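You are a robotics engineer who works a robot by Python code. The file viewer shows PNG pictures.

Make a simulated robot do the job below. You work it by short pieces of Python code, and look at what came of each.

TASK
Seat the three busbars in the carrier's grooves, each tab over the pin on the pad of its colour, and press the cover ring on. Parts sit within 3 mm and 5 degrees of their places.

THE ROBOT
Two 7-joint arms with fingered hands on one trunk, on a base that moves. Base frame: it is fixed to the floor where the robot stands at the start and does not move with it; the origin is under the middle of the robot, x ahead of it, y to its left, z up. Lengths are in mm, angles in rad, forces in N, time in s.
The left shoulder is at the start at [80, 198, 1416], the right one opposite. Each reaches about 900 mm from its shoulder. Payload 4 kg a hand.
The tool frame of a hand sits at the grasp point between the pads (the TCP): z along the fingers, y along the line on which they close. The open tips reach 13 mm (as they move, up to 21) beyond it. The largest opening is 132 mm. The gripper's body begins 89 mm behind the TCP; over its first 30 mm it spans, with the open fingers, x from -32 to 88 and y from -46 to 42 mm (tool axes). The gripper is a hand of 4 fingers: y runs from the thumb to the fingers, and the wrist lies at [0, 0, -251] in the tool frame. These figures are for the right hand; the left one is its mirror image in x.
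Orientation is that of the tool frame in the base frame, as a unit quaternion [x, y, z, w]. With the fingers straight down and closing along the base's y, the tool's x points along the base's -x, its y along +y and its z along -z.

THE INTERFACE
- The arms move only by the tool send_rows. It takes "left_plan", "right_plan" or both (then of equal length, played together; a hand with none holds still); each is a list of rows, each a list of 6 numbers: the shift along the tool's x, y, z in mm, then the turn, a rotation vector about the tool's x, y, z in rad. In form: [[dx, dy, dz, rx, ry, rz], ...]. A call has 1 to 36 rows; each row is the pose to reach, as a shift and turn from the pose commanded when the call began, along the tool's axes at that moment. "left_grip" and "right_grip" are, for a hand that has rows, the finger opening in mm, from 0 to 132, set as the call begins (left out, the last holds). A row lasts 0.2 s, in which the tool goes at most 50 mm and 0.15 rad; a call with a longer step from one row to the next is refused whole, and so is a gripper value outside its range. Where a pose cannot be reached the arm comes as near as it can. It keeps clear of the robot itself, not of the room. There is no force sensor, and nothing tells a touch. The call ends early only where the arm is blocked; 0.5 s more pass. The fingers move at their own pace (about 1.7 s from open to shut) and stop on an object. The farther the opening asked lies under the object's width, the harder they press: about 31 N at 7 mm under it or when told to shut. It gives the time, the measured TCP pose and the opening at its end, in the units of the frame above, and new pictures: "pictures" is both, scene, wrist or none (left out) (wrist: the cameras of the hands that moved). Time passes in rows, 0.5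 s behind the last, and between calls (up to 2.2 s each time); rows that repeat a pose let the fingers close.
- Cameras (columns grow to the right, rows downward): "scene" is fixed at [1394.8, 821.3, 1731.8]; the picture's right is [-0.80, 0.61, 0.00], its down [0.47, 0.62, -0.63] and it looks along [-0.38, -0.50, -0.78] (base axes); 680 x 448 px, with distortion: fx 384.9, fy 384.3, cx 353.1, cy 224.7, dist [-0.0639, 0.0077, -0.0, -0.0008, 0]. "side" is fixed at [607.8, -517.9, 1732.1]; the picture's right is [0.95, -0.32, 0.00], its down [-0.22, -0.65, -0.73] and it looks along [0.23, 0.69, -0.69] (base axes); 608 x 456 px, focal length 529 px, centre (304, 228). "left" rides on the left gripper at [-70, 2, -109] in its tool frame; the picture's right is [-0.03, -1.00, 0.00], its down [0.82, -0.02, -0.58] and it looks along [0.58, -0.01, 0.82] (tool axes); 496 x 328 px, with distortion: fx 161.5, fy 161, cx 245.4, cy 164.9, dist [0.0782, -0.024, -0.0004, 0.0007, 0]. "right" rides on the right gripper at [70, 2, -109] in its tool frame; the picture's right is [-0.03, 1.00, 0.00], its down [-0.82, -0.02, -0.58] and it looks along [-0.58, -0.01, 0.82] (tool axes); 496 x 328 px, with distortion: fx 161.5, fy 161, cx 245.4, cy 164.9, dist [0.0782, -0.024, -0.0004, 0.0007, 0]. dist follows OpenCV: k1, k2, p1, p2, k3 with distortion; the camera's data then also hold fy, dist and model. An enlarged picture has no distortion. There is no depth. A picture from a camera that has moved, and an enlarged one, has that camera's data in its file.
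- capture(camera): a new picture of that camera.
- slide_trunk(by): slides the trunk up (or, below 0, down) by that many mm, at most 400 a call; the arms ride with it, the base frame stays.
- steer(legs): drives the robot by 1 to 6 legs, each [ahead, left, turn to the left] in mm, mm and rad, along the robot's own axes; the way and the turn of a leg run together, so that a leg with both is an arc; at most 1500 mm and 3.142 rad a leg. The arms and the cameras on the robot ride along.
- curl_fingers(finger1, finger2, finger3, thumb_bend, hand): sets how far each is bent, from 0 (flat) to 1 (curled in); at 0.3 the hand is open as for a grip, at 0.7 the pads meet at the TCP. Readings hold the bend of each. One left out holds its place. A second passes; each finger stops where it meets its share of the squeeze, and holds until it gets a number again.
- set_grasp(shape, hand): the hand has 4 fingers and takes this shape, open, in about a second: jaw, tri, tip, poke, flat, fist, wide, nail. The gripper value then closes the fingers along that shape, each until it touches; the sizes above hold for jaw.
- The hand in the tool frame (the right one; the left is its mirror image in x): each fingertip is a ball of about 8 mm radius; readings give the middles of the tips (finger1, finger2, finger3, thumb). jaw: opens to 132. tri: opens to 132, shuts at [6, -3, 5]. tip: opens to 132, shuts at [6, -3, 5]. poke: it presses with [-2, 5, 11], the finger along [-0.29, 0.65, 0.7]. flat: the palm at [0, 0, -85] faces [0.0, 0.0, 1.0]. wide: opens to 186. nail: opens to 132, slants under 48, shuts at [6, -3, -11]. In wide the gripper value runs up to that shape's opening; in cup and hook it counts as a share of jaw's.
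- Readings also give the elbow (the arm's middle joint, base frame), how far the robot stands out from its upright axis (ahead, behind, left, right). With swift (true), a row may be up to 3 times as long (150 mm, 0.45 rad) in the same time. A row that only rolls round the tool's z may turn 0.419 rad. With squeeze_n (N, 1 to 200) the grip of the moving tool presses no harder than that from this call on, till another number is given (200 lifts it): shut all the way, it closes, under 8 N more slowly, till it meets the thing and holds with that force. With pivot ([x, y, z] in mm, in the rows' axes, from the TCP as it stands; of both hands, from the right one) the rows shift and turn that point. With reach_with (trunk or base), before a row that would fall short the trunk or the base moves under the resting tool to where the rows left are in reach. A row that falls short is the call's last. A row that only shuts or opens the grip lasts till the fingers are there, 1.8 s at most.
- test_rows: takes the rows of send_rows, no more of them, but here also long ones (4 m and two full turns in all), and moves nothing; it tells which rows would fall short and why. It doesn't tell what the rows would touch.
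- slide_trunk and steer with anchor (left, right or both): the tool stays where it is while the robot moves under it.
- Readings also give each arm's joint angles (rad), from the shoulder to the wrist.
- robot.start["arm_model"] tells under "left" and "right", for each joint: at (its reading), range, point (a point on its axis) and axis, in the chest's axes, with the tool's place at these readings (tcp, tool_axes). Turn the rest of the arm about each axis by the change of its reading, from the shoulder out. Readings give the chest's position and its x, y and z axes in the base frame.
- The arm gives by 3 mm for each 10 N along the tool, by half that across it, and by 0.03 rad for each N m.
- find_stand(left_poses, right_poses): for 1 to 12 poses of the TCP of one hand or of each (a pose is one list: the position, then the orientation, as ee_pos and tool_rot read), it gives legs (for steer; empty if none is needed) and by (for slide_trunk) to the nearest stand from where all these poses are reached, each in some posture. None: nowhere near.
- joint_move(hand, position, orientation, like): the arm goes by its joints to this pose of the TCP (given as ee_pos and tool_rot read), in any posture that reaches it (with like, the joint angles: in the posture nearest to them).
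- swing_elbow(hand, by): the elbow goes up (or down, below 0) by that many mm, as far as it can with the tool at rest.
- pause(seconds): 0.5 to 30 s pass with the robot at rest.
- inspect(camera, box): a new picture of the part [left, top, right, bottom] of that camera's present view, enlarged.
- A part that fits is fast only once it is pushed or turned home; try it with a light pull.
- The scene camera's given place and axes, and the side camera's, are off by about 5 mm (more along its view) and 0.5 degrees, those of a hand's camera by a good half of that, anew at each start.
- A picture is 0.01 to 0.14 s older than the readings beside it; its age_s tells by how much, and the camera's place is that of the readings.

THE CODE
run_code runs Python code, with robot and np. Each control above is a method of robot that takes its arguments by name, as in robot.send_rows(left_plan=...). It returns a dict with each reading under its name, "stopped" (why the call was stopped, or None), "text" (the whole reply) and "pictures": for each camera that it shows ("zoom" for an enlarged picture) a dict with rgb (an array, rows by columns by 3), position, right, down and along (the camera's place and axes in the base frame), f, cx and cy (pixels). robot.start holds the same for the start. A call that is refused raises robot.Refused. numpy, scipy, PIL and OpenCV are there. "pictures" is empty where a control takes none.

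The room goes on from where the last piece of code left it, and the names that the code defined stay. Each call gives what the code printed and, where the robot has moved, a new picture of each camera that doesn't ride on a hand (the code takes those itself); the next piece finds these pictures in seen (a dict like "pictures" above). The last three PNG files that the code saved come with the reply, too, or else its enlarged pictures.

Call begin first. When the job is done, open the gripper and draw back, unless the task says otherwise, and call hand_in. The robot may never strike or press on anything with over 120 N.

Request:
begin()

```text
The code runs in /workdir/runs/start0.
t: 0.0
left_ee_pos: [388.0, 244.6, 986.5]
left_tool_rot: [0.001, 1.0, -0.001, 0.0]
left_gripper_width: 131.9
left_shape: jaw
left_bend: [0.3, 0.3, 0.3, 0.3]
left_fingertips: [[-17.7, 73.9, 5.4], [18.2, 73.9, 4.7], [17.7, -74.3, 4.7], [-17.6, -73.4, 5.2]]
left_joint angles: [0.15, -0.648, 1.182, 1.428, 1.038, -2.569, 2.459]
left_elbow: [94.5, 198.6, 1157.5]
right_ee_pos: [380.9, -81.0, 1043.3]
right_tool_rot: [-0.001, 1.0, 0.0, 0.0]
right_gripper_width: 132.1
right_shape: jaw
right_bend: [0.3, 0.3, 0.3, 0.3]
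right_fingertips: [[18.4, 73.5, 5.9], [-17.7, 74.0, 5.3], [-17.8, -74.7, 4.7], [17.8, -74.3, 5.4]]
right_joint angles: [-0.368, -0.674, 1.405, 1.328, 1.847, 2.861, 0.646]
right_elbow: [112.8, -182.6, 1183.6]
trunk travel left (down, up): [-825.0, 15.0]
robot x, y, heading: [1.8, -0.0, -0.0]
stands out: [483.0, 275.0, 328.0, 307.0]
chest position: [2.0, 0.5, 1416.7]
chest axes: [[1.0, 0.0, -0.0011], [0.0, 1.0, -0.0003], [0.0011, 0.0003, 1.0]]
at 0 s; pictures: scene, side
```

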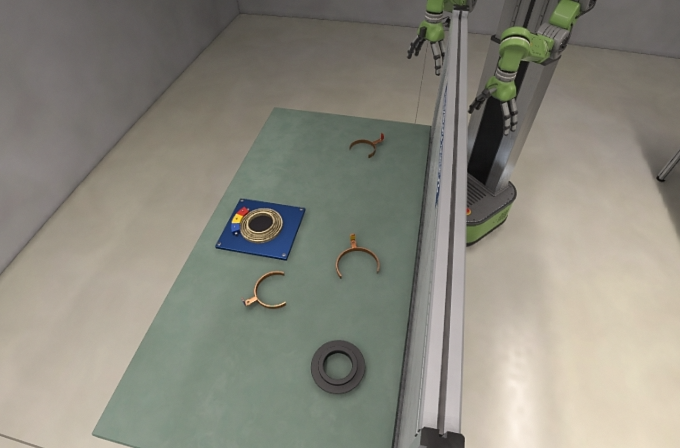

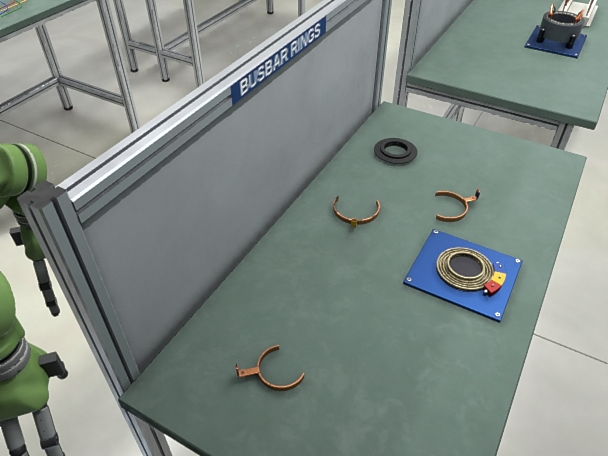

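```python
import json
print({k:(v if k not in('pictures',) else None) for k,v in robot.start.items() if k!='text'})
for k,p in robot.start['pictures'].items(): print(k,{a:b for a,b in p.items() if a!='rgb'})
from PIL import Image
def sv(p,n): Image.fromarray(p['rgb']).save(n)
r=robot.inspect(camera='side',box=[400,220,530,325]); z1=r['pictures']['zoom']; sv(z1,'a.png'); print({a:b for a,b in z1.items() if a!='rgb'},z1['rgb'].shape)
r=robot.inspect(camera='scene',box=[205,185,315,265]); z2=r['pictures']['zoom']; sv(z2,'b.png'); print({a:b for a,b in z2.items() if a!='rgb'})
```

```text
{'stopped': None, 't': 0.0, 'left_ee_pos': [388.0, 244.6, 986.5], 'left_tool_rot': [0.001, 1.0, -0.001, 0.0], 'left_gripper_width': 131.9, 'left_shape': 'jaw', 'left_bend': [0.3, 0.3, 0.3, 0.3], 'left_fingertips': [[-17.7, 73.9, 5.4], [18.2, 73.9, 4.7], [17.7, -74.3, 4.7], [-17.6, -73.4, 5.2]], 'left_joint angles': [0.15, -0.648, 1.182, 1.428, 1.038, -2.569, 2.459], 'left_elbow': [94.5, 198.6, 1157.5], 'right_ee_pos': [380.9, -81.0, 1043.3], 'right_tool_rot': [-0.001, 1.0, 0.0, 0.0], 'right_gripper_width': 132.1, 'right_shape': 'jaw', 'right_bend': [0.3, 0.3, 0.3, 0.3], 'right_fingertips': [[18.4, 73.5, 5.9], [-17.7, 74.0, 5.3], [-17.8, -74.7, 4.7], [17.8, -74.3, 5.4]], 'right_joint angles': [-0.368, -0.674, 1.405, 1.328, 1.847, 2.861, 0.646], 'right_elbow': [112.8, -182.6, 1183.6], 'trunk travel left (down, up)': [-825.0, 15.0], 'robot x, y, heading': [1.8, -0.0, -0.0], 'stands out': [483.0, 275.0, 328.0, 307.0], 'chest position': [2.0, 0.5, 1416.7], 'chest axes': [[1.0, 0.0, -0.0011], [0.0, 1.0, -0.0003], [0.0011, 0.0003, 1.0]], 'pictures': None, 'arm_model': {'left': {'at': [0.15062, -0.64734, 1.18106, 1.42838, 1.03865, -2.56982, 2.45882], 'range': [[-1.8675, 1.8675], [-1.15192, 2.16421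], [-0.45379, 1.65806], [0.03491, 2.56563], [-2.86234, 2.86234], [-2.86234, 2.86234], [-3.00197, 3.00197]], 'point': [[78.3, 197.1, 100.3], [78.4, 197.2, 0.3], [-21.6, 182.0, -133.8], [93.7, 199.5, -259.9], [196.5, 215.1, -255.9], [386.0, 243.9, -176.5], [386.2, 244.0, -246.5]], 'axis': [[-0.0011, -0.0003, 1.0], [0.1501, -0.9887, -0.0001], [0.1501, -0.9887, -0.0001], [0.1501, -0.9887, -0.0001], [-0.9135, -0.1387, -0.3824], [-0.673, -0.5467, 0.4982], [-0.002, -0.0012, 1.0]], 'slides': [False, False, False, False, False, False, False], 'tcp': [386.5, 244.2, -427.9], 'tool_axes': [[-1.0, 0.0003, -0.002], [0.0003, 1.0, 0.0012], [0.002, 0.0012, -1.0]]}, 'right': {'at': [-0.36914, -0.67335, 1.40516, 1.32907, 1.84726, 2.8599, 0.6456], 'range': [[-1.8675, 1.8675], [-1.15192, 2.16421], [-0.45379, 1.65806], [0.03491, 2.56563], [-2.86234, 2.86234], [-2.86234, 2.86234], [-3.00197, 3.00197]], 'point': [[78.3, -197.9, 100.2], [78.4, -197.9, 0.2], [-19.1, -235.7, -131.2], [110.6, -185.5, -231.9], [206.8, -148.3, -217.6], [377.4, -82.3, -119.8], [377.5, -82.2, -189.8]], 'axis': [[0.0011, 0.0003, -1.0], [0.3608, -0.9326, 0.0002], [0.3608, -0.9326, 0.0002], [0.3608, -0.9326, 0.0002], [0.8223, 0.3182, 0.4717], [0.6926, 0.5212, -0.4987], [0.0017, 0.0007, -1.0]], 'slides': [False, False, False, False, False, False, False], 'tcp': [377.8, -82.1, -371.1], 'tool_axes': [[-1.0, 0.0001, -0.0016], [0.0001, 1.0, 0.0007], [0.0017, 0.0007, -1.0]]}}}
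scene {'position': array([1394.8,  821.3, 1731.8]), 'right': array([-0.796 ,  0.6053,  0.    ]), 'down': array([ 0.4699,  0.618 , -0.6303]), 'along': array([-0.3815, -0.5017, -0.7763]), 'f': 384.9, 'cx': 353.1, 'cy': 224.7, 'fy': 384.3, 'dist': array([-0.0639,  0.0077, -0.    , -0.0008,  0.    ]), 'model': 'radial', 'age_s': 0.032}
right {'position': array([ 311.2,  -79.4, 1152.5]), 'right': array([2.580e-02, 9.997e-01, 1.000e-04]), 'down': array([ 0.8158, -0.0211,  0.578 ]), 'along': array([ 0.5778, -0.0147, -0.8161]), 'f': 161.5, 'cx': 245.4, 'cy': 164.9, 'fy': 161.0, 'dist': array([ 0.0782, -0.024 , -0.0004,  0.0007,  0.    ]), 'model': 'radial', 'age_s': 0.031}
left {'position': array([ 458.7,  245.8, 1096.5]), 'right': array([ 2.490e-02, -9.997e-01, -7.000e-04]), 'down': array([-0.8157, -0.0208,  0.5781]), 'along': array([-0.5779, -0.0138, -0.816 ]), 'f': 161.5, 'cx': 245.4, 'cy': 164.9, 'fy': 161.0, 'dist': array([ 0.0782, -0.024 , -0.0004,  0.0007,  0.    ]), 'model': 'radial', 'age_s': 0.051}
side {'position': array([ 607.8, -517.9, 1732.1]), 'right': array([ 0.9467, -0.3221,  0.    ]), 'down': array([-0.2218, -0.6519, -0.7251]), 'along': array([ 0.2336,  0.6865, -0.6886]), 'f': 529.3, 'cx': 304.0, 'cy': 228.0, 'age_s': 0.031}
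{'position': array([ 607.8, -517.9, 1732.1]), 'right': array([ 0.9467, -0.3221,  0.    ]), 'down': array([-0.2218, -0.6519, -0.7251]), 'along': array([ 0.2336,  0.6865, -0.6886]), 'f': 2298.9, 'cx': -395.2, 'cy': 34.7, 'age_s': 0.031} (456, 608, 3)
{'position': array([1394.8,  821.3, 1731.8]), 'right': array([-0.796 ,  0.6053,  0.    ]), 'down': array([ 0.4699,  0.618 , -0.6303]), 'along': array([-0.3815, -0.5017, -0.7763]), 'f': 2136.5, 'cx': 860.6, 'cy': 222.9, 'age_s': 0.032}
at 0 s; pictures: a.png, b.png
```

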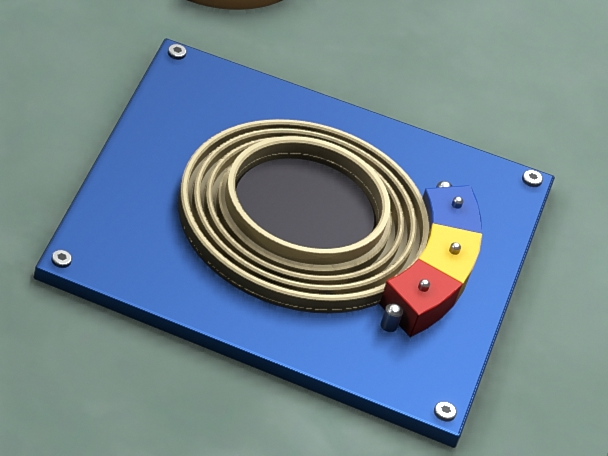

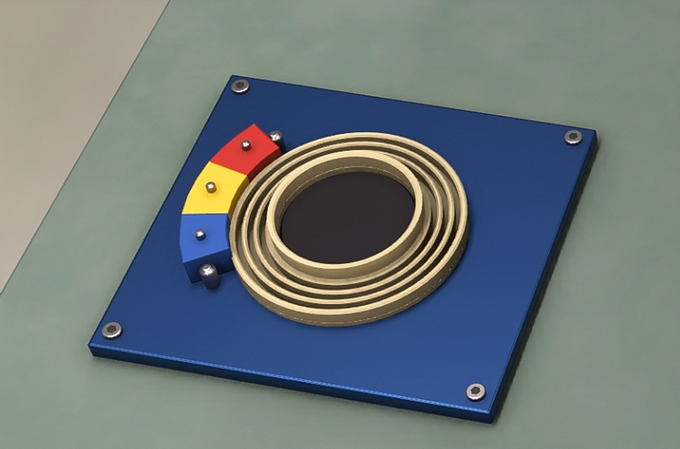

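```python
Z={}
def zoom(cam,box,name):
    r=robot.inspect(camera=cam,box=box); z=r['pictures']['zoom']; Z[name]=z; return z
def montage(names,out,cols=2):
    ims=[Z[n]['rgb'] for n in names]
    h=max(i.shape[0] for i in ims); w=max(i.shape[1] for i in ims)
    rows=(len(ims)+cols-1)//cols
    M=np.zeros((rows*h,cols*w,3),np.uint8)
    for k,i in enumerate(ims): M[(k//cols)*h:(k//cols)*h+i.shape[0],(k%cols)*w:(k%cols)*w+i.shape[1]]=i
    Image.fromarray(M).save(out)
Z['car_side']=z1; Z['car_scene']=z2
zoom('side',[220,330,320,405],'A_side'); zoom('scene',[335,120,405,166],'A_scene')
zoom('side',[310,175,410,250],'B_side'); zoom('scene',[315,225,405,285],'B_scene')
zoom('side',[410,170,500,238],'C_side'); zoom('scene',[225,260,310,316],'C_scene')
montage(['A_side','A_scene'],'a.png');montage(['B_side','B_scene'],'b.png');montage(['C_side','C_scene'],'c.png')
```

```text
at 0 s; pictures: a.png, b.png, c.png
```

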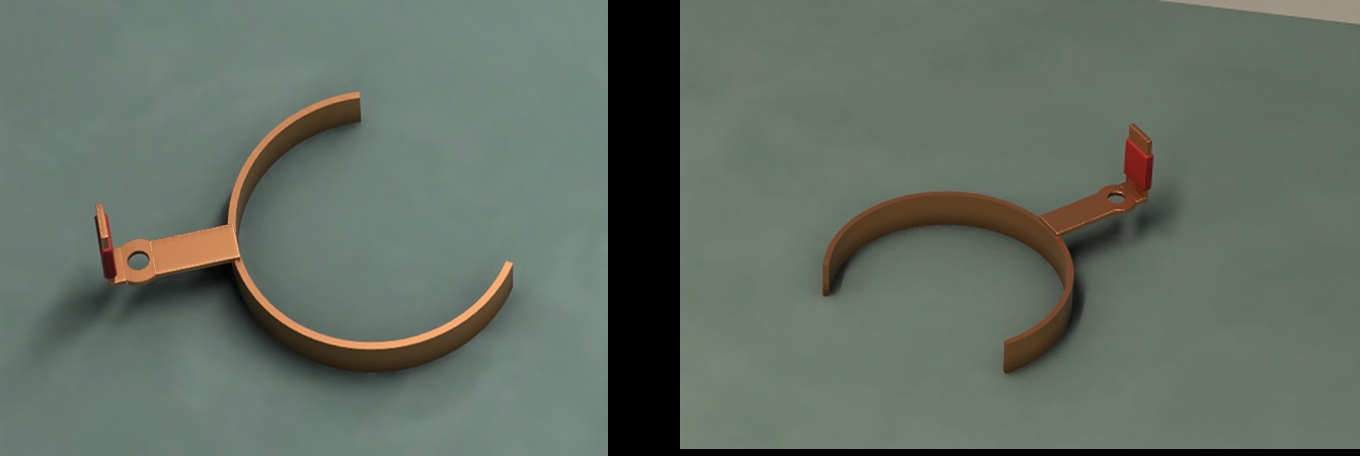

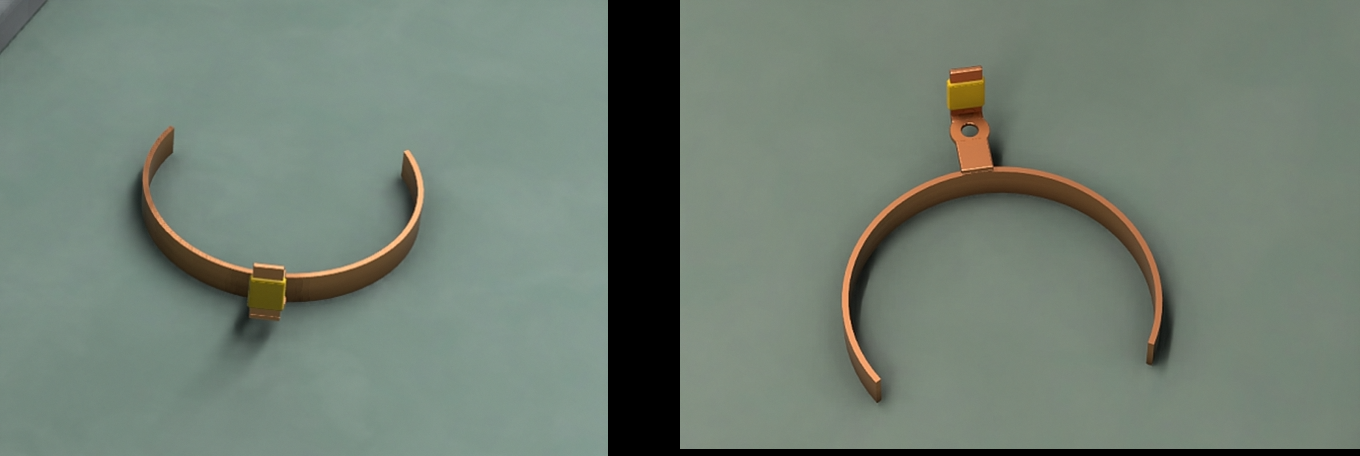

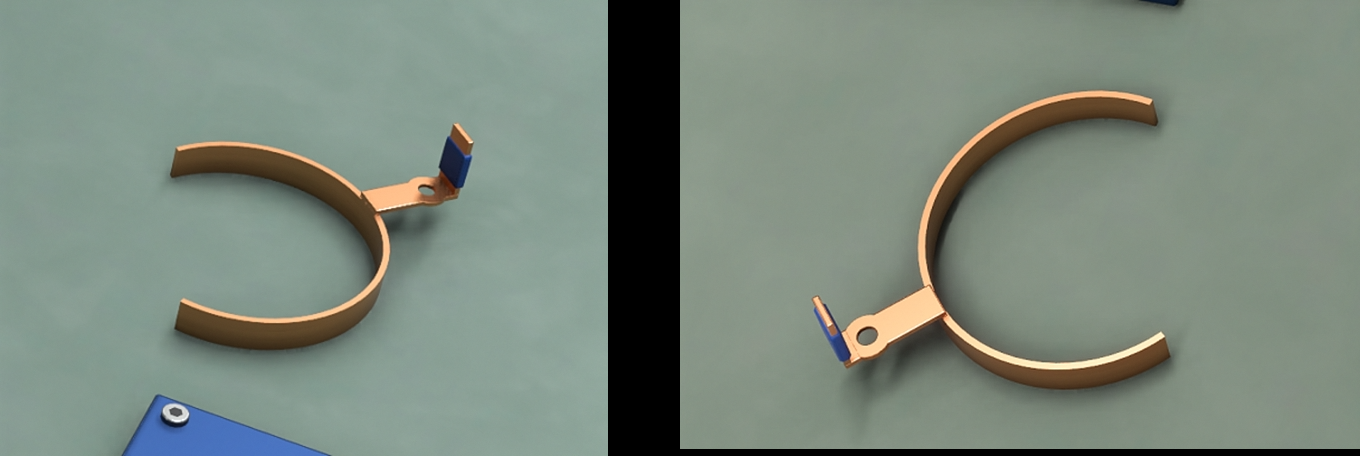

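```python
import cv2
zoom('side',[360,125,432,179],'D_side'); zoom('scene',[290,335,385,398],'D_scene')
montage(['D_side','D_scene'],'a.png')
def ray(p,uv):
    u,v=uv
    if 'dist' in p and p.get('dist') is not None:
        K=np.array([[p['f'],0,p['cx']],[0,p.get('fy',p['f']),p['cy']],[0,0,1.]])
        x,y=cv2.undistortPointsIter(np.array([[[u,v]]],float),K,np.array(p['dist'],float),None,None,(3,100,1e-9))[0,0]
    else: x,y=(u-p['cx'])/p['f'],(v-p['cy'])/p['f']
    d=np.array(p['along'])+x*np.array(p['right'])+y*np.array(p['down'])
    return np.array(p['position'],float),d/np.linalg.norm(d)
def onz(p,uv,z):
    o,d=ray(p,uv); return o+d*(z-o[2])/d[2]
def tri(*obs):
    A=np.zeros((3,3));b=np.zeros(3);R=[ray(p,uv) for p,uv in obs]
    for o,d in R:
        M=np.eye(3)-np.outer(d,d);A+=M;b+=M@o
    X=np.linalg.solve(A,b)
    return X,[round(float(np.linalg.norm(np.cross(X-o,d))),1) for o,d in R]
def proj(p,X):
    X=np.atleast_2d(X)-np.array(p['position'])
    x=X@p['right']/(X@p['along']);y=X@p['down']/(X@p['along'])
    if p.get('dist') is not None:
        k1,k2,p1,p2,k3=p['dist'];r2=x*x+y*y;s=1+k1*r2+k2*r2*r2+k3*r2**3
        x,y=x*s+2*p1*x*y+p2*(r2+2*x*x),y*s+p1*(r2+2*y*y)+2*p2*x*y
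    return np.stack([x*p['f']+p['cx'],y*p.get('fy',p['f'])+p['cy']],-1)
np.set_printoptions(precision=1,suppress=True,linewidth=160)
for n,a,b in [('screw1',(177,49),(476,391)),('screw2',(533,177),(112,330)),('screw3',(445,410),(240,86)),('screw4',(61,257),(573,136)),('pinR',(425,284),(246,145)),('pinY',(456,246),(210,186)),('pinB',(458,201),(200,234))]:
    print(n,*tri((z1,a),(z2,b)))
print('A hole',*tri((Z['A_side'],(138,260)),(Z['A_scene'],(1116-680,198))))
print('A lugtop',*tri((Z['A_side'],(103,222)),(Z['A_scene'],(1141-680,133))))
print('A end1 bot',*tri((Z['A_side'],(360,121)),(Z['A_scene'],(1006-680,372))))
print('A end1 top',*tri((Z['A_side'],(359,95)),(Z['A_scene'],(1006-680,343))))
print('C hole',*tri((Z['C_side'],(426,189)),(Z['C_scene'],(867-680,335))))
print('C lugtop',*tri((Z['C_side'],(463,133)),(Z['C_scene'],(824-680,315))))
print('B lugtop',*tri((Z['B_side'],(269,266)),(Z['B_scene'],(966-680,69))))
S=robot.start['pictures']
print('table corner',*tri((S['side'],(120,401)),(S['scene'],(431,125))))
print('table corner',*tri((S['side'],(587,156)),(S['scene'],(92,434))))
```

```text
screw1 [1187.2  232.7  869.6] [3.0, 3.0]
screw2 [1312.8   90.   869.3] [3.1, 3.1]
screw3 [1185.8  -22.2  868.8] [3.3, 3.3]
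screw4 [1060.1  120.2  868.9] [3.2, 3.2]
pinR [1207.2   35.2  886.7] [3.6, 3.6]
pinY [1234.9   50.4  887.5] [3.2, 3.2]
pinB [1253.2   75.8  887. ] [3.2, 3.2]
A hole [666.5  14.6 869.9] [3.4, 3.4]
A lugtop [657.7  15.2 895. ] [3.9, 3.9]
A end1 bot [746.5  50.4 854.1] [3.8, 3.8]
A end1 top [746.9  50.7 867.9] [3.6, 3.6]
C hole [1332.3  304.6  873.8] [2.4, 2.4]
C lugtop [1341.7  304.9  898. ] [2.7, 2.7]
B lugtop [1009.   307.3  898.2] [3.2, 3.2]
table corner [442.7  43.7 851.3] [6.2, 6.2]
table corner [1744.9  374.8  858.4] [2.2, 2.2]
at 0 s; pictures: a.png
```

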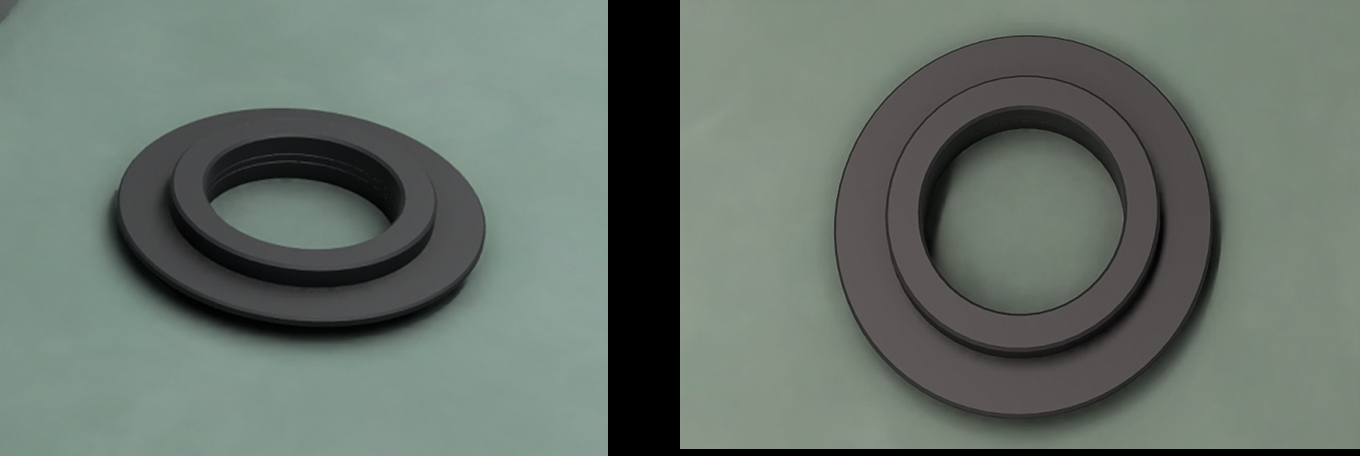

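```python
for uv in [(275,107),(431,125),(92,434),(390,447)]: print('scene',uv,onz(S['scene'],uv,855))
for uv in [(120,401),(381,102),(587,156),(495,456),(208,456),(407,80),(597,127)]: print('side',uv,onz(S['side'],uv,855))
print(onz(S['scene'],(337,365),870),onz(S['side'],(395,150),870))
def topview(p,z,x0,x1,y0,y1,res):
    xs=np.arange(x0,x1,res);ys=np.arange(y1,y0,-res)
    X,Y=np.meshgrid(xs,ys);P=np.stack([X.ravel(),Y.ravel(),np.full(X.size,z)],1)
    uv=proj(p,P).astype(np.float32); dd=(P-p['position'])@p['along']; rr=np.linalg.norm(P-p['position'],axis=1)
    uv[dd/rr<0.35]=-100
    return cv2.remap(p['rgb'],uv[:,0].reshape(X.shape),uv[:,1].reshape(X.shape),cv2.INTER_CUBIC)
Image.fromarray(np.hstack([topview(S['scene'],0,-2000,3000,-3000,2000,8),topview(S['side'],0,-2000,3000,-3000,2000,8)])).save('a.png')
Image.fromarray(np.hstack([S['left']['rgb'],S['right']['rgb']])).save('b.png')
Image.fromarray(S['scene']['rgb']).resize((1360,896),Image.BICUBIC).save('c.png')
```

```text
scene (275, 107) [ 846.3 -409.3  855. ]
scene (431, 125) [439.1  47.5 855. ]
scene (92, 434) [1744.2  374.6  855. ]
scene (390, 447) [1256.1  762.9  855. ]
side (120, 401) [448.6  36.8 855. ]
side (381, 102) [1328.7  833.2  855. ]
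side (587, 156) [1752.5  378.5  855. ]
side (495, 456) [1028.1 -264.3  855. ]
side (208, 456) [ 578.3 -111.2  855. ]
side (407, 80) [1474.1  937.3  855. ]
side (597, 127) [1883.   490.5  855. ]
[1245.3  565.3  870. ] [1243.6  559.7  870. ]
at 0 s; pictures: a.png, b.png, c.png
```

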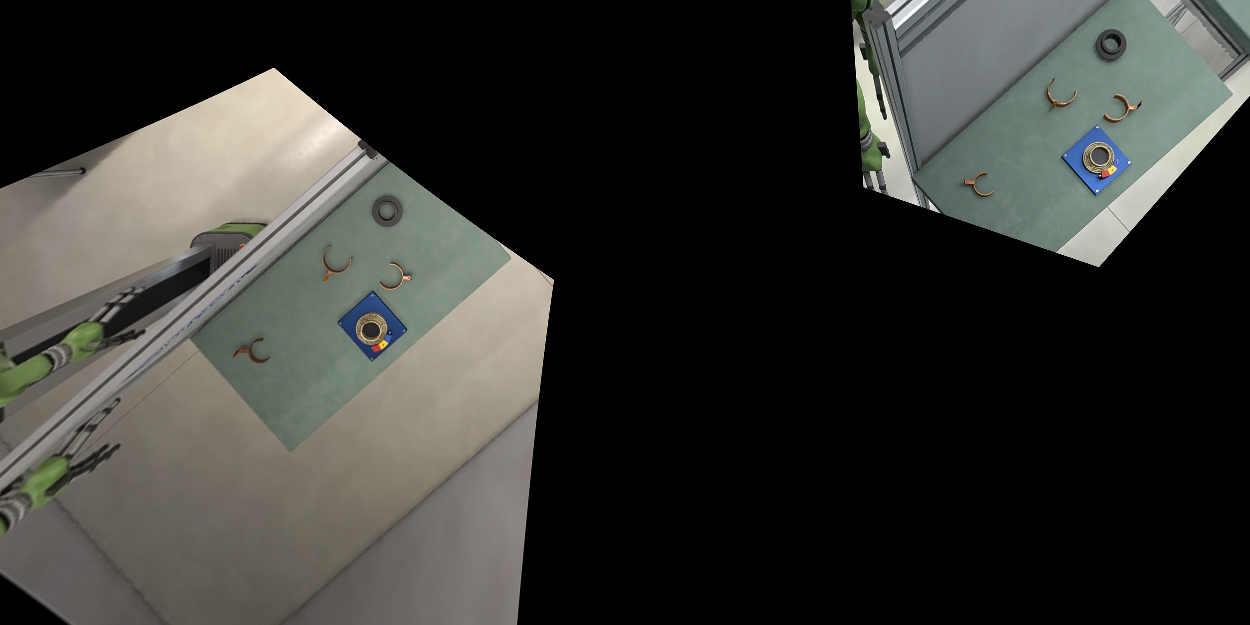

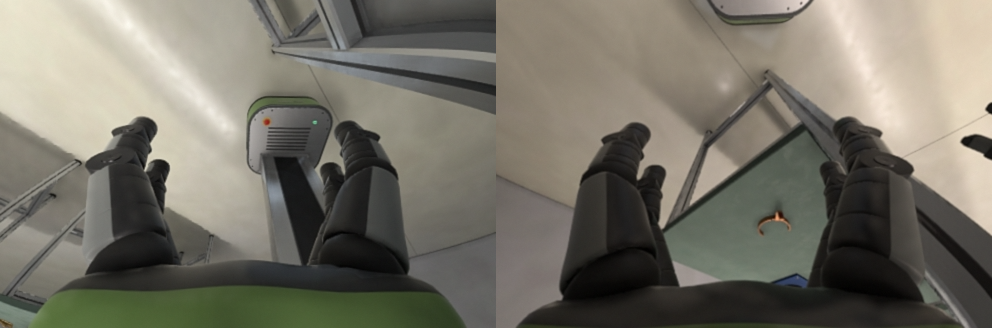

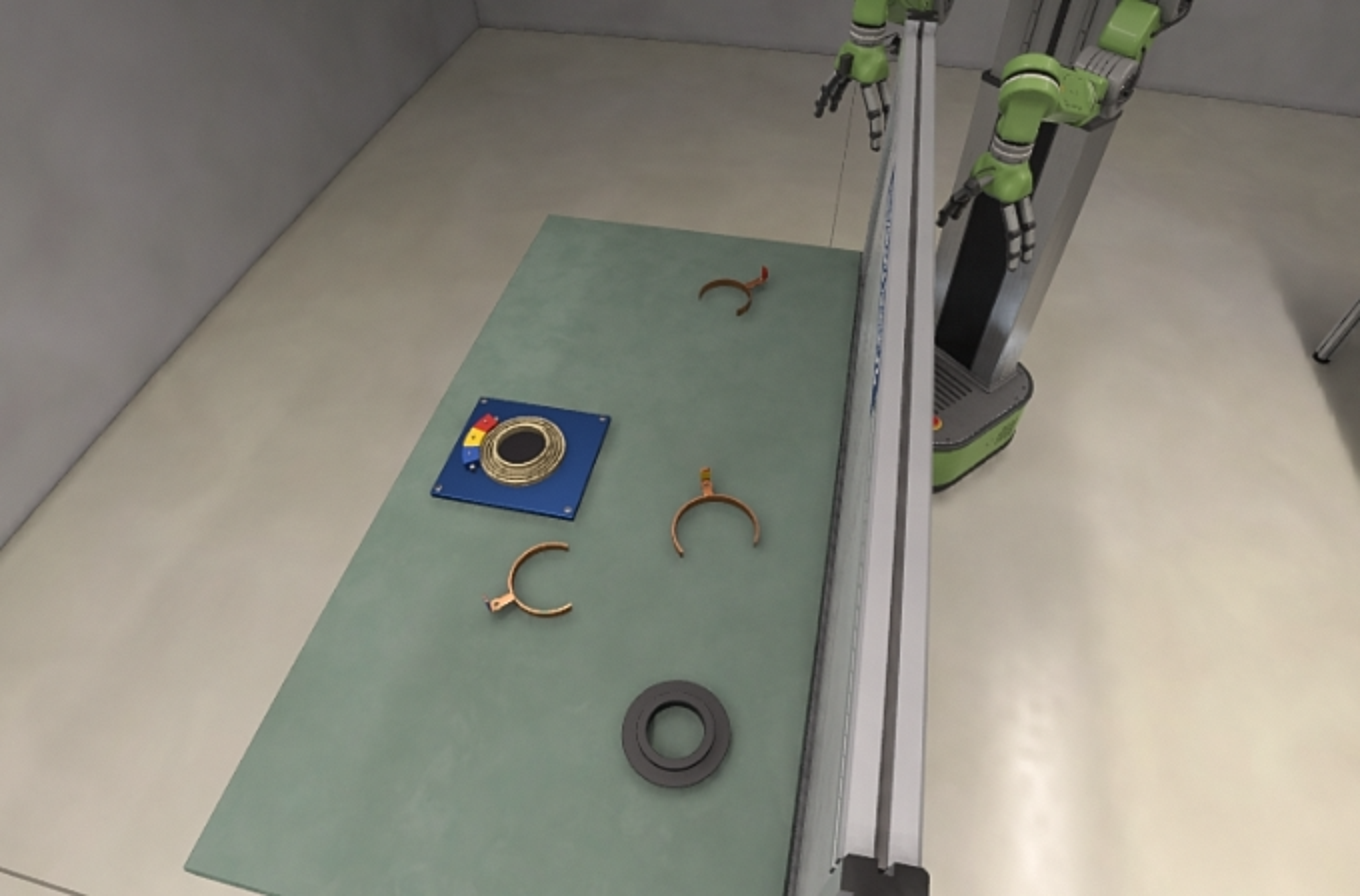

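```python
th=np.radians(41.2); U=np.array([np.cos(th),np.sin(th),0]); N=np.array([np.sin(th),-np.cos(th),0])
def st(r):
    global last; last=r
    x,y,h=r['robot x, y, heading']
    print('t',r['t'],'stopped',r['stopped'],'base',(x,y,h),'u,n',round(x*U[0]+y*U[1]),round(x*N[0]+y*N[1]))
r=robot.steer(legs=[[-380,0,0]]); st(r)
r=robot.steer(legs=[[0,0,th-np.pi/2],[900,0,0]]); st(r)
print(r['text'])
```

```text
t 2.7 stopped None base (-378.1, 2.4, 0.001) u,n -283 -251
t 10.5 stopped None base (203.8, -694.7, -0.871) u,n -304 657
t: 10.5
left_ee_pos: [639.6, -831.7, 986.7]
left_tool_rot: [0.422, 0.907, 0.0, 0.0]
left_gripper_width: 131.9
left_shape: jaw
left_bend: [0.3, 0.3, 0.3, 0.3]
left_fingertips: [[-17.7, 73.9, 5.4], [18.2, 73.9, 4.7], [17.7, -74.3, 4.7], [-17.6, -73.4, 5.2]]
left_joint angles: [0.152, -0.649, 1.183, 1.428, 1.04, -2.571, 2.459]
left_elbow: [415.7, -636.0, 1158.5]
right_ee_pos: [383.9, -1035.2, 1044.1]
right_tool_rot: [0.422, 0.907, -0.001, 0.001]
right_gripper_width: 132.1
right_shape: jaw
right_bend: [0.3, 0.3, 0.3, 0.3]
right_fingertips: [[18.4, 73.5, 5.9], [-17.7, 74.0, 5.3], [-17.8, -74.7, 4.7], [17.8, -74.3, 5.4]]
right_joint angles: [-0.37, -0.675, 1.408, 1.326, 1.847, 2.861, 0.644]
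right_elbow: [132.1, -896.8, 1184.2]
trunk travel left (down, up): [-825.0, 15.0]
robot x, y, heading: [203.8, -694.7, -0.871]
stands out: [482.0, 275.0, 328.0, 307.0]
chest position: [203.4, -692.9, 1415.3]
chest axes: [[0.6435, -0.7654, -0.0002], [0.7654, 0.6435, -0.0004], [0.0005, 0.0001, 1.0]]
at 11 s; pictures: scene, side
```

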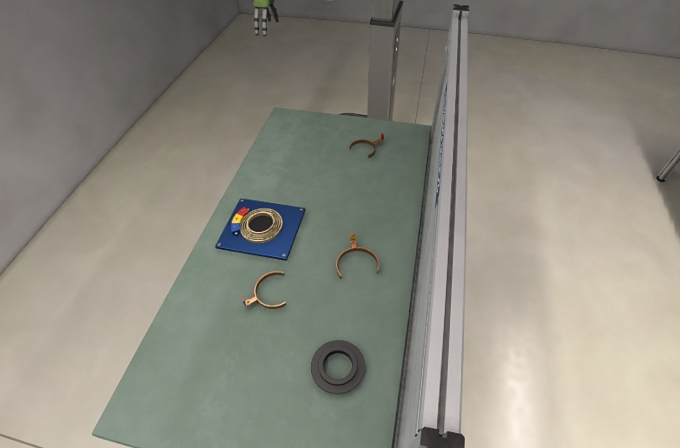

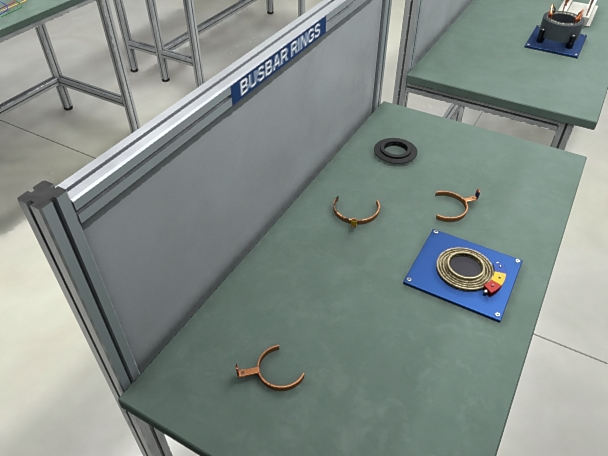

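```python
def wrap(a): return (a+np.pi)%(2*np.pi)-np.pi
def drive_to(u,n,head=None):
    x,y,h=last['robot x, y, heading']; T=u*U+n*N
    d=T[:2]-np.array([x,y]); a=d@[np.cos(h),np.sin(h)]; l=d@[-np.sin(h),np.cos(h)]
    legs=[[float(a),float(l),0]]
    if head is not None: legs.append([0,0,float(wrap(head-h))])
    r=robot.steer(legs=legs); st(r); return r
drive_to(-280,1520,th)
drive_to(1000,1520,th+np.pi/2)
```

```text
t 19.5 stopped None base (791.2, -1328.7, 0.724) u,n -280 1521
t 30.7 stopped None base (1754.4, -478.1, 2.298) u,n 1005 1515
at 31 s; pictures: scene, side
```

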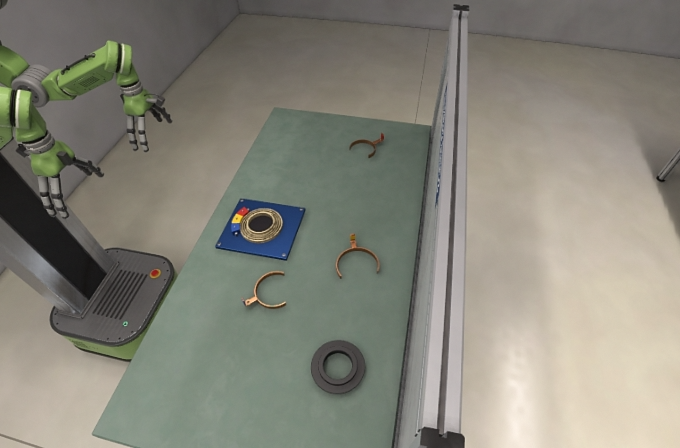

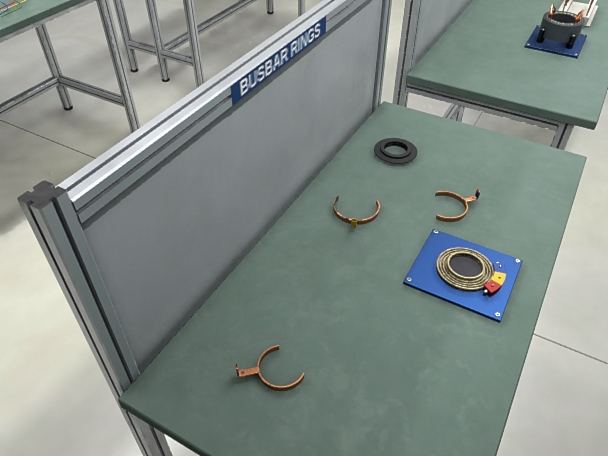

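```python
def cap(c): return robot.capture(camera=c)['pictures'][c]
pr=cap('right'); pl=cap('left')
Image.fromarray(pr['rgb']).resize((992,656),Image.BICUBIC).save('a.png')
Image.fromarray(pl['rgb']).resize((992,656),Image.BICUBIC).save('b.png')
zoom('scene',[0,0,240,230],'t'); sv(Z['t'],'c.png')
print(last['text'])
```

```text
t: 30.7
left_ee_pos: [1310.5, -357.3, 986.1]
left_tool_rot: [0.914, -0.406, 0.001, 0.0]
left_gripper_width: 131.9
left_shape: jaw
left_bend: [0.3, 0.3, 0.3, 0.3]
left_fingertips: [[-17.7, 73.9, 5.4], [18.2, 73.9, 4.7], [17.7, -74.3, 4.7], [-17.6, -73.4, 5.2]]
left_joint angles: [0.152, -0.646, 1.182, 1.426, 1.04, -2.571, 2.459]
left_elbow: [1539.0, -543.1, 1156.7]
right_ee_pos: [1558.5, -144.9, 1043.9]
right_tool_rot: [0.913, -0.407, 0.002, -0.001]
right_gripper_width: 132.1
right_shape: jaw
right_bend: [0.3, 0.3, 0.3, 0.3]
right_fingertips: [[18.4, 73.5, 5.9], [-17.7, 74.0, 5.3], [-17.8, -74.7, 4.7], [17.8, -74.3, 5.4]]
right_joint angles: [-0.368, -0.672, 1.407, 1.325, 1.847, 2.861, 0.644]
right_elbow: [1814.4, -276.9, 1186.3]
trunk travel left (down, up): [-825.0, 15.0]
robot x, y, heading: [1754.4, -478.1, 2.298]
stands out: [484.0, 275.0, 328.0, 307.0]
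chest position: [1750.9, -481.1, 1415.6]
chest axes: [[-0.6698, 0.7425, -0.0011], [-0.7425, -0.6698, -0.0005], [-0.0011, 0.0005, 1.0]]
at 31 s; pictures: a.png, b.png, c.png
```

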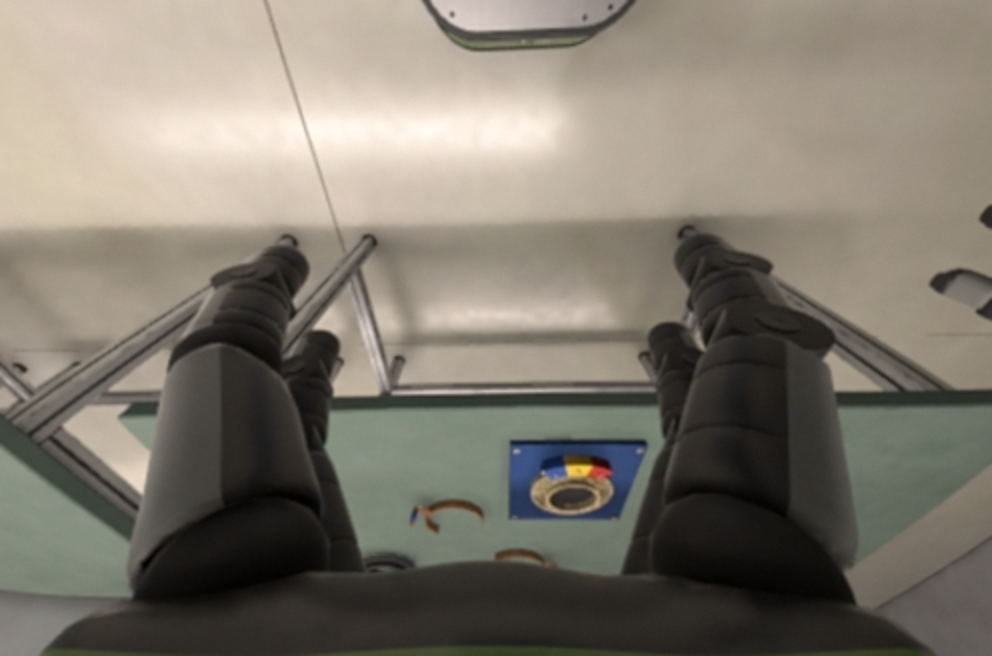

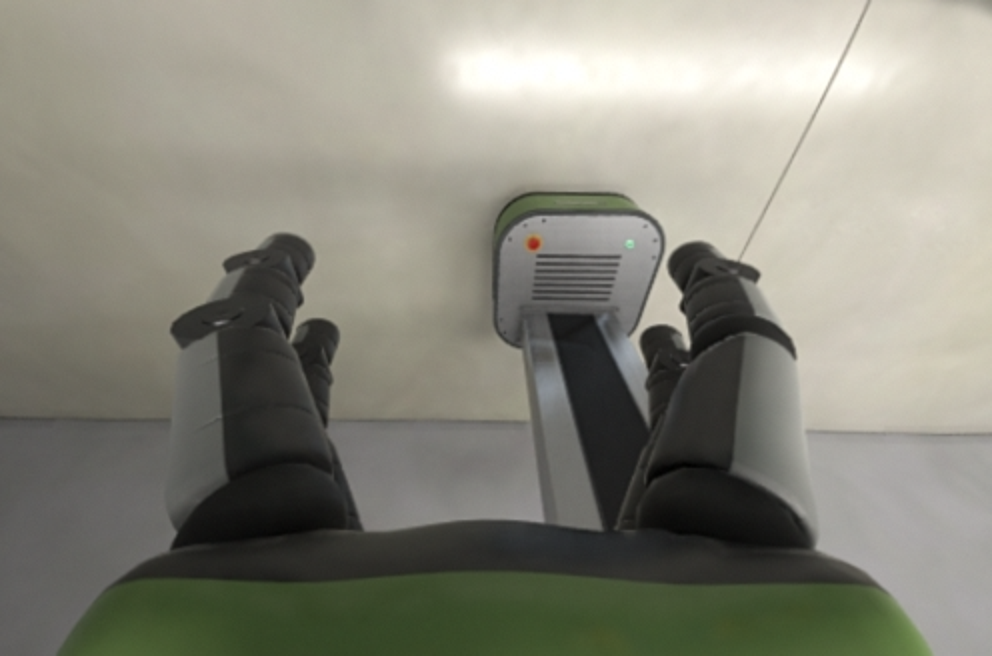

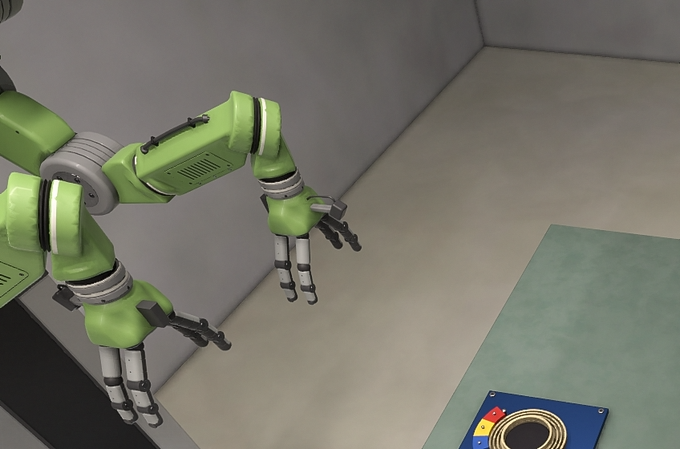

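```python
from scipy.spatial.transform import Rotation as Rot
def pose(h,r=None):
    r=r or last
    return np.array(r[h+'_ee_pos'],float),Rot.from_quat(r[h+'_tool_rot'])
def Rdown(yaw):
    # yaw: base-frame azimuth of the tool's -x axis (where the right camera looks); 0 = default
    return Rot.from_euler('z',yaw)*Rot.from_quat([0,1,0,0])
def yaw_of(R):
    v=-R.apply([1,0,0]); return np.arctan2(v[1],v[0])
def rows_to(h,P,R=None,step=35,astep=0.13,hold=0):
    p0,R0=pose(h); R=R0 if R is None else R
    d=R0.inv().apply(np.array(P,float)-p0); rv=(R0.inv()*R).as_rotvec()
    n=int(max(1,np.ceil(np.linalg.norm(d)/step),np.ceil(np.linalg.norm(rv)/astep)))
    rows=[list(map(float,np.r_[d,rv]*(k+1)/n)) for k in range(n)]
    return rows+[rows[-1]]*hold
def send(h,rows,grip=None,**kw):
    global last
    a={h+'_plan':rows}
    if grip is not None: a[h+'_grip']=grip
    last=robot.send_rows(**a,**kw); return last
def show(h):
    p,R=pose(h); z=R.apply([0,0,1])
    print(f"t={last['t']} {h} p={p} u,n={p@U:.1f},{p@N:.1f} yaw={np.degrees(yaw_of(R)):.2f} tilt={np.degrees(z[0]):.2f},{np.degrees(z[1]):.2f} w={last[h+'_gripper_width']} stopped={last['stopped']}")
def move(h,P,R=None,step=35,astep=0.13,grip=None,hold=0,quiet=False,**kw):
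    rows=rows_to(h,P,R,step,astep,hold)
    assert len(rows)<=36,len(rows)
    send(h,rows,grip,**kw)
    if not quiet or last['stopped']: show(h)
    return last
def test(h,P,R=None):
    r=robot.test_rows(**{h+'_plan':rows_to(h,P,R)}); print(r['text'])
p,R=pose('left'); move('left',p+np.array([0,0,80])-60*U)
drive_to(950,1130,th+np.pi/2)
show('left');show('right')
print(last['text'])
```

```text
t=32.4 left p=[1267.9 -395.5 1066.4] u,n=693.5,1132.7 yaw=132.10 tilt=0.00,0.00 w=131.9 stopped=None
t 35.7 stopped None base (1458.7, -231.9, 2.3) u,n 945 1135
t=35.7 left p=[ 971.7 -142.  1065.9] u,n=637.6,746.9 yaw=131.48 tilt=0.16,-0.20 w=131.9 stopped=None
t=35.7 right p=[1265.6  107.4 1042.5] u,n=1023.0,752.8 yaw=131.59 tilt=0.10,-0.05 w=132.1 stopped=None
t: 35.7
left_ee_pos: [971.7, -142.0, 1065.9]
left_tool_rot: [0.912, -0.411, 0.002, 0.001]
left_gripper_width: 131.9
left_shape: jaw
left_bend: [0.3, 0.3, 0.3, 0.3]
left_fingertips: [[-17.7, 73.9, 5.4], [18.2, 73.9, 4.7], [17.7, -74.3, 4.7], [-17.6, -73.4, 5.2]]
left_joint angles: [0.33, -0.74, 1.606, 1.183, 1.255, -2.817, 2.496]
left_elbow: [1221.8, -285.3, 1209.7]
right_ee_pos: [1265.6, 107.4, 1042.5]
right_tool_rot: [0.912, -0.41, 0.001, 0.0]
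right_gripper_width: 132.1
right_shape: jaw
right_bend: [0.3, 0.3, 0.3, 0.3]
right_fingertips: [[18.4, 73.5, 5.9], [-17.7, 74.0, 5.3], [-17.8, -74.7, 4.7], [17.8, -74.3, 5.4]]
right_joint angles: [-0.368, -0.672, 1.407, 1.325, 1.847, 2.861, 0.644]
right_elbow: [1519.8, -24.5, 1183.8]
trunk travel left (down, up): [-825.0, 15.0]
robot x, y, heading: [1458.7, -231.9, 2.3]
stands out: [485.0, 275.0, 387.0, 306.0]
chest position: [1454.9, -230.1, 1415.3]
chest axes: [[-0.6633, 0.7483, -0.0025], [-0.7483, -0.6633, -0.0007], [-0.0022, 0.0014, 1.0]]
at 36 s; pictures: scene, side
```

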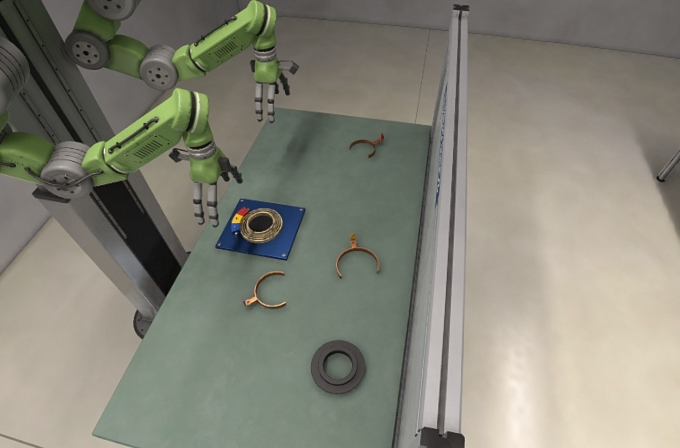

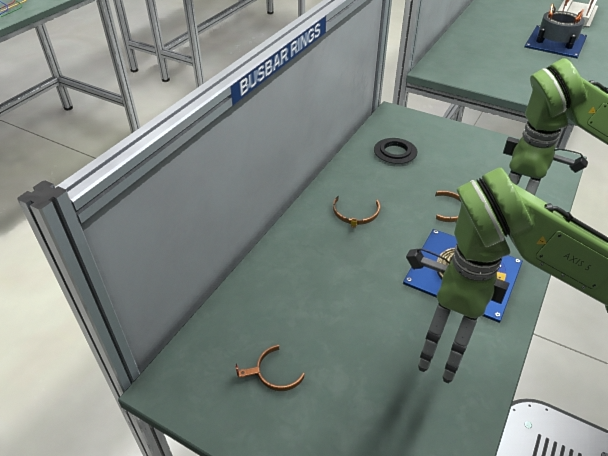

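```python
Y0=th+np.pi/2
Cc=np.array([1186,105,875.])
move('right',[Cc[0],Cc[1],950],Rdown(Y0))
pr=cap('right')
def big(p,n,s=2): Image.fromarray(p['rgb']).resize((p['rgb'].shape[1]*s,p['rgb'].shape[0]*s),Image.BICUBIC).save(n)
big(pr,'a.png')
def zoom_at(cam,X,half,name,base=None):
    base=base or cap(cam)
    H,W=base['rgb'].shape[:2]
    u,v=proj(base,X)[0]; hh=half*H/W
    u=np.clip(u,half,W-half); v=np.clip(v,hh,H-hh)
    z=zoom(cam,[int(round(u-half)),int(round(v-hh)),int(round(u+half)),int(round(v+hh))],name)
    z['tool']=pose('right'); return z
z=zoom_at('right',Cc+N*12,85,'c1',pr); big(z,'b.png'); print({a:b for a,b in z.items() if a!='rgb'},z['rgb'].shape)
```

```text
t=37.6 right p=[1188.5  104.3  952.3] u,n=962.9,704.4 yaw=131.23 tilt=0.01,-0.26 w=132.1 stopped=None
{'position': array([1234.2,   50.4, 1061.5]), 'right': array([-0.8, -0.6,  0. ]), 'down': array([-0.5,  0.6,  0.6]), 'along': array([-0.4,  0.4, -0.8]), 'f': 478.9, 'cx': 243.5, 'cy': 306.0, 'age_s': 0.024, 'tool': (array([1188.5,  104.3,  952.3]), Rotation.from_matrix(array([[ 0.7, -0.8,  0. ],
                            [-0.8, -0.7, -0. ],
                            [ 0. ,  0. , -1. ]])))} (324, 496, 3)
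at 38 s; pictures: scene, side, a.png, b.png
```

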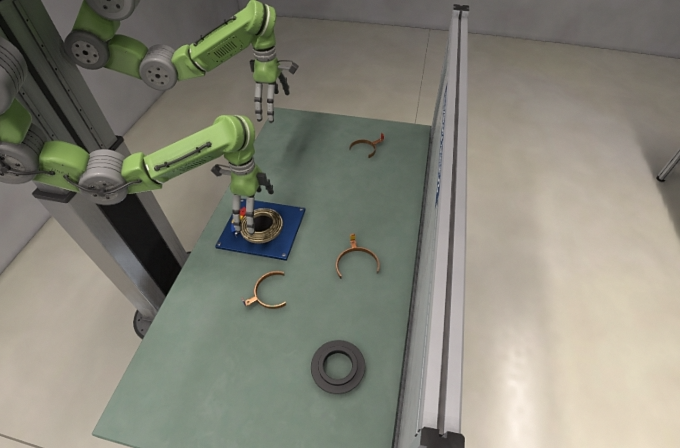

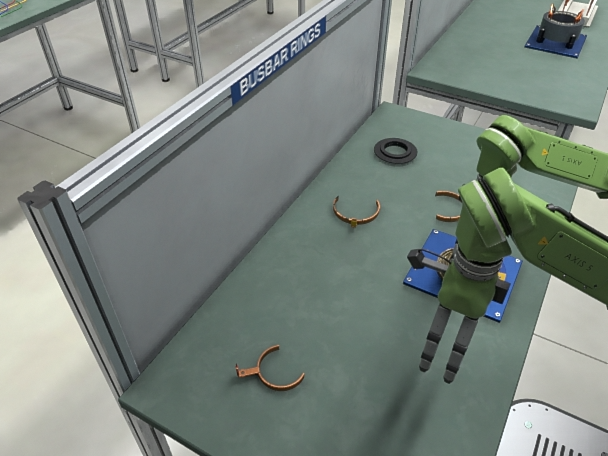

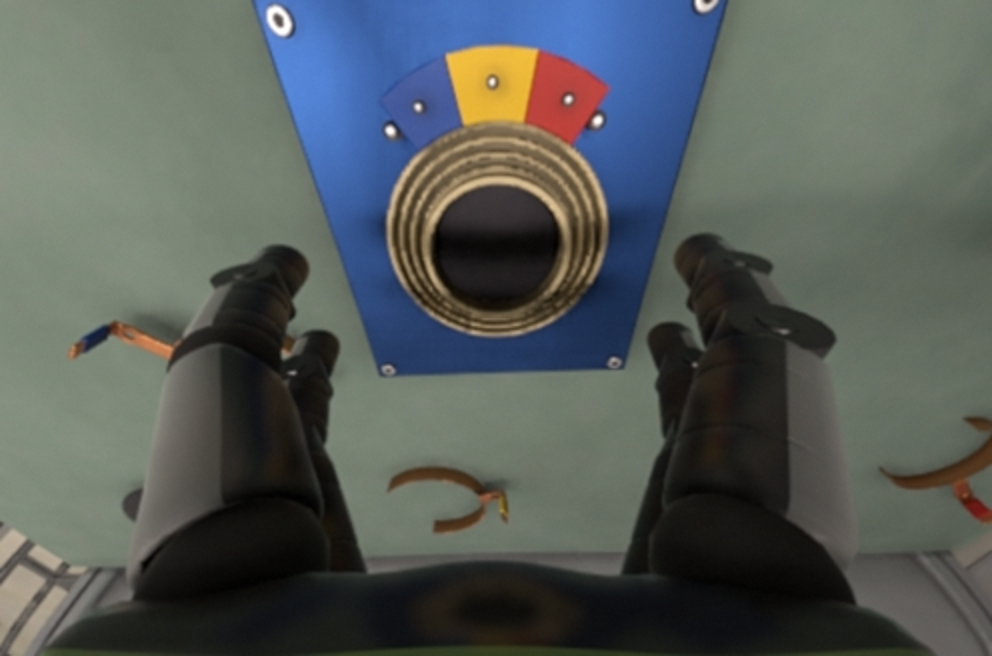

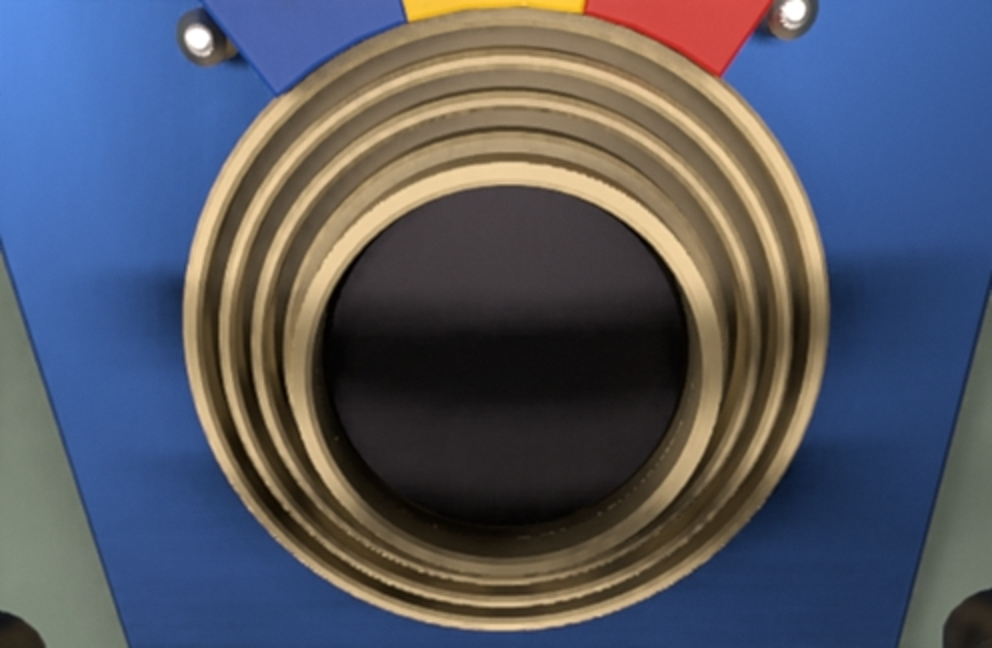

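```python
F={'s1':[1187.2,232.7,869],'s2':[1312.8,90,869],'s3':[1185.8,-22.2,869],'s4':[1060.1,120.2,869],'pR':[1207.2,35.2,887],'pY':[1234.9,50.4,887],'pB':[1253.2,75.8,887]}
F={k:np.array(v,float) for k,v in F.items()}
V=[]
def patch(p,X,half=14,res=0.1):
    return topview(p,X[2],X[0]-half,X[0]+half,X[1]-half,X[1]+half,res)
def collect():
    base=cap('right'); v={'base':base,'tool':pose('right'),'z':{},'joints':last['right_joint angles']}
    for k,X in F.items():
        u,w=proj(base,X)[0]
        if 8<u<488 and 8<w<320 and (X-base['position'])@base['along']>30:
            v['z'][k]=zoom_at('right',X,42,'tmp',base)
    V.append(v); return v
collect()
for dP,dy in [([0,0,45],0),(35*N+[0,0,60],-35),(25*N+[0,0,60],35),(25*N+[0,0,50],0)]:
    move('right',Cc+np.array([0,0,0])+dP+[0,0,15],Rdown(Y0+np.radians(dy))); collect()
def sheet(V,keys,out):
    M=[]
    for v in V:
        M.append(np.hstack([cv2.resize(patch(v['z'][k],F[k]),(168,168)) if k in v['z'] else np.zeros((168,168,3),np.uint8) for k in keys]))
    Image.fromarray(np.vstack(M)).save(out)
sheet(V,list(F),'a.png')
```

```text
t=38.2 right p=[1186.7  104.6  934.2] u,n=961.8,703.0 yaw=131.07 tilt=0.04,0.36 w=132.1 stopped=None
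t=39.6 right p=[1208.2   78.4  951. ] u,n=960.7,736.8 yaw=96.00 tilt=0.08,0.09 w=132.1 stopped=None
t=42.0 right p=[1203.    86.3  949. ] u,n=962.0,727.5 yaw=166.79 tilt=-0.15,-0.33 w=132.1 stopped=None
t=43.5 right p=[1200.8   86.8  939.9] u,n=960.7,725.6 yaw=130.61 tilt=-0.21,0.10 w=132.1 stopped=None
at 43 s; pictures: scene, side, a.png
```

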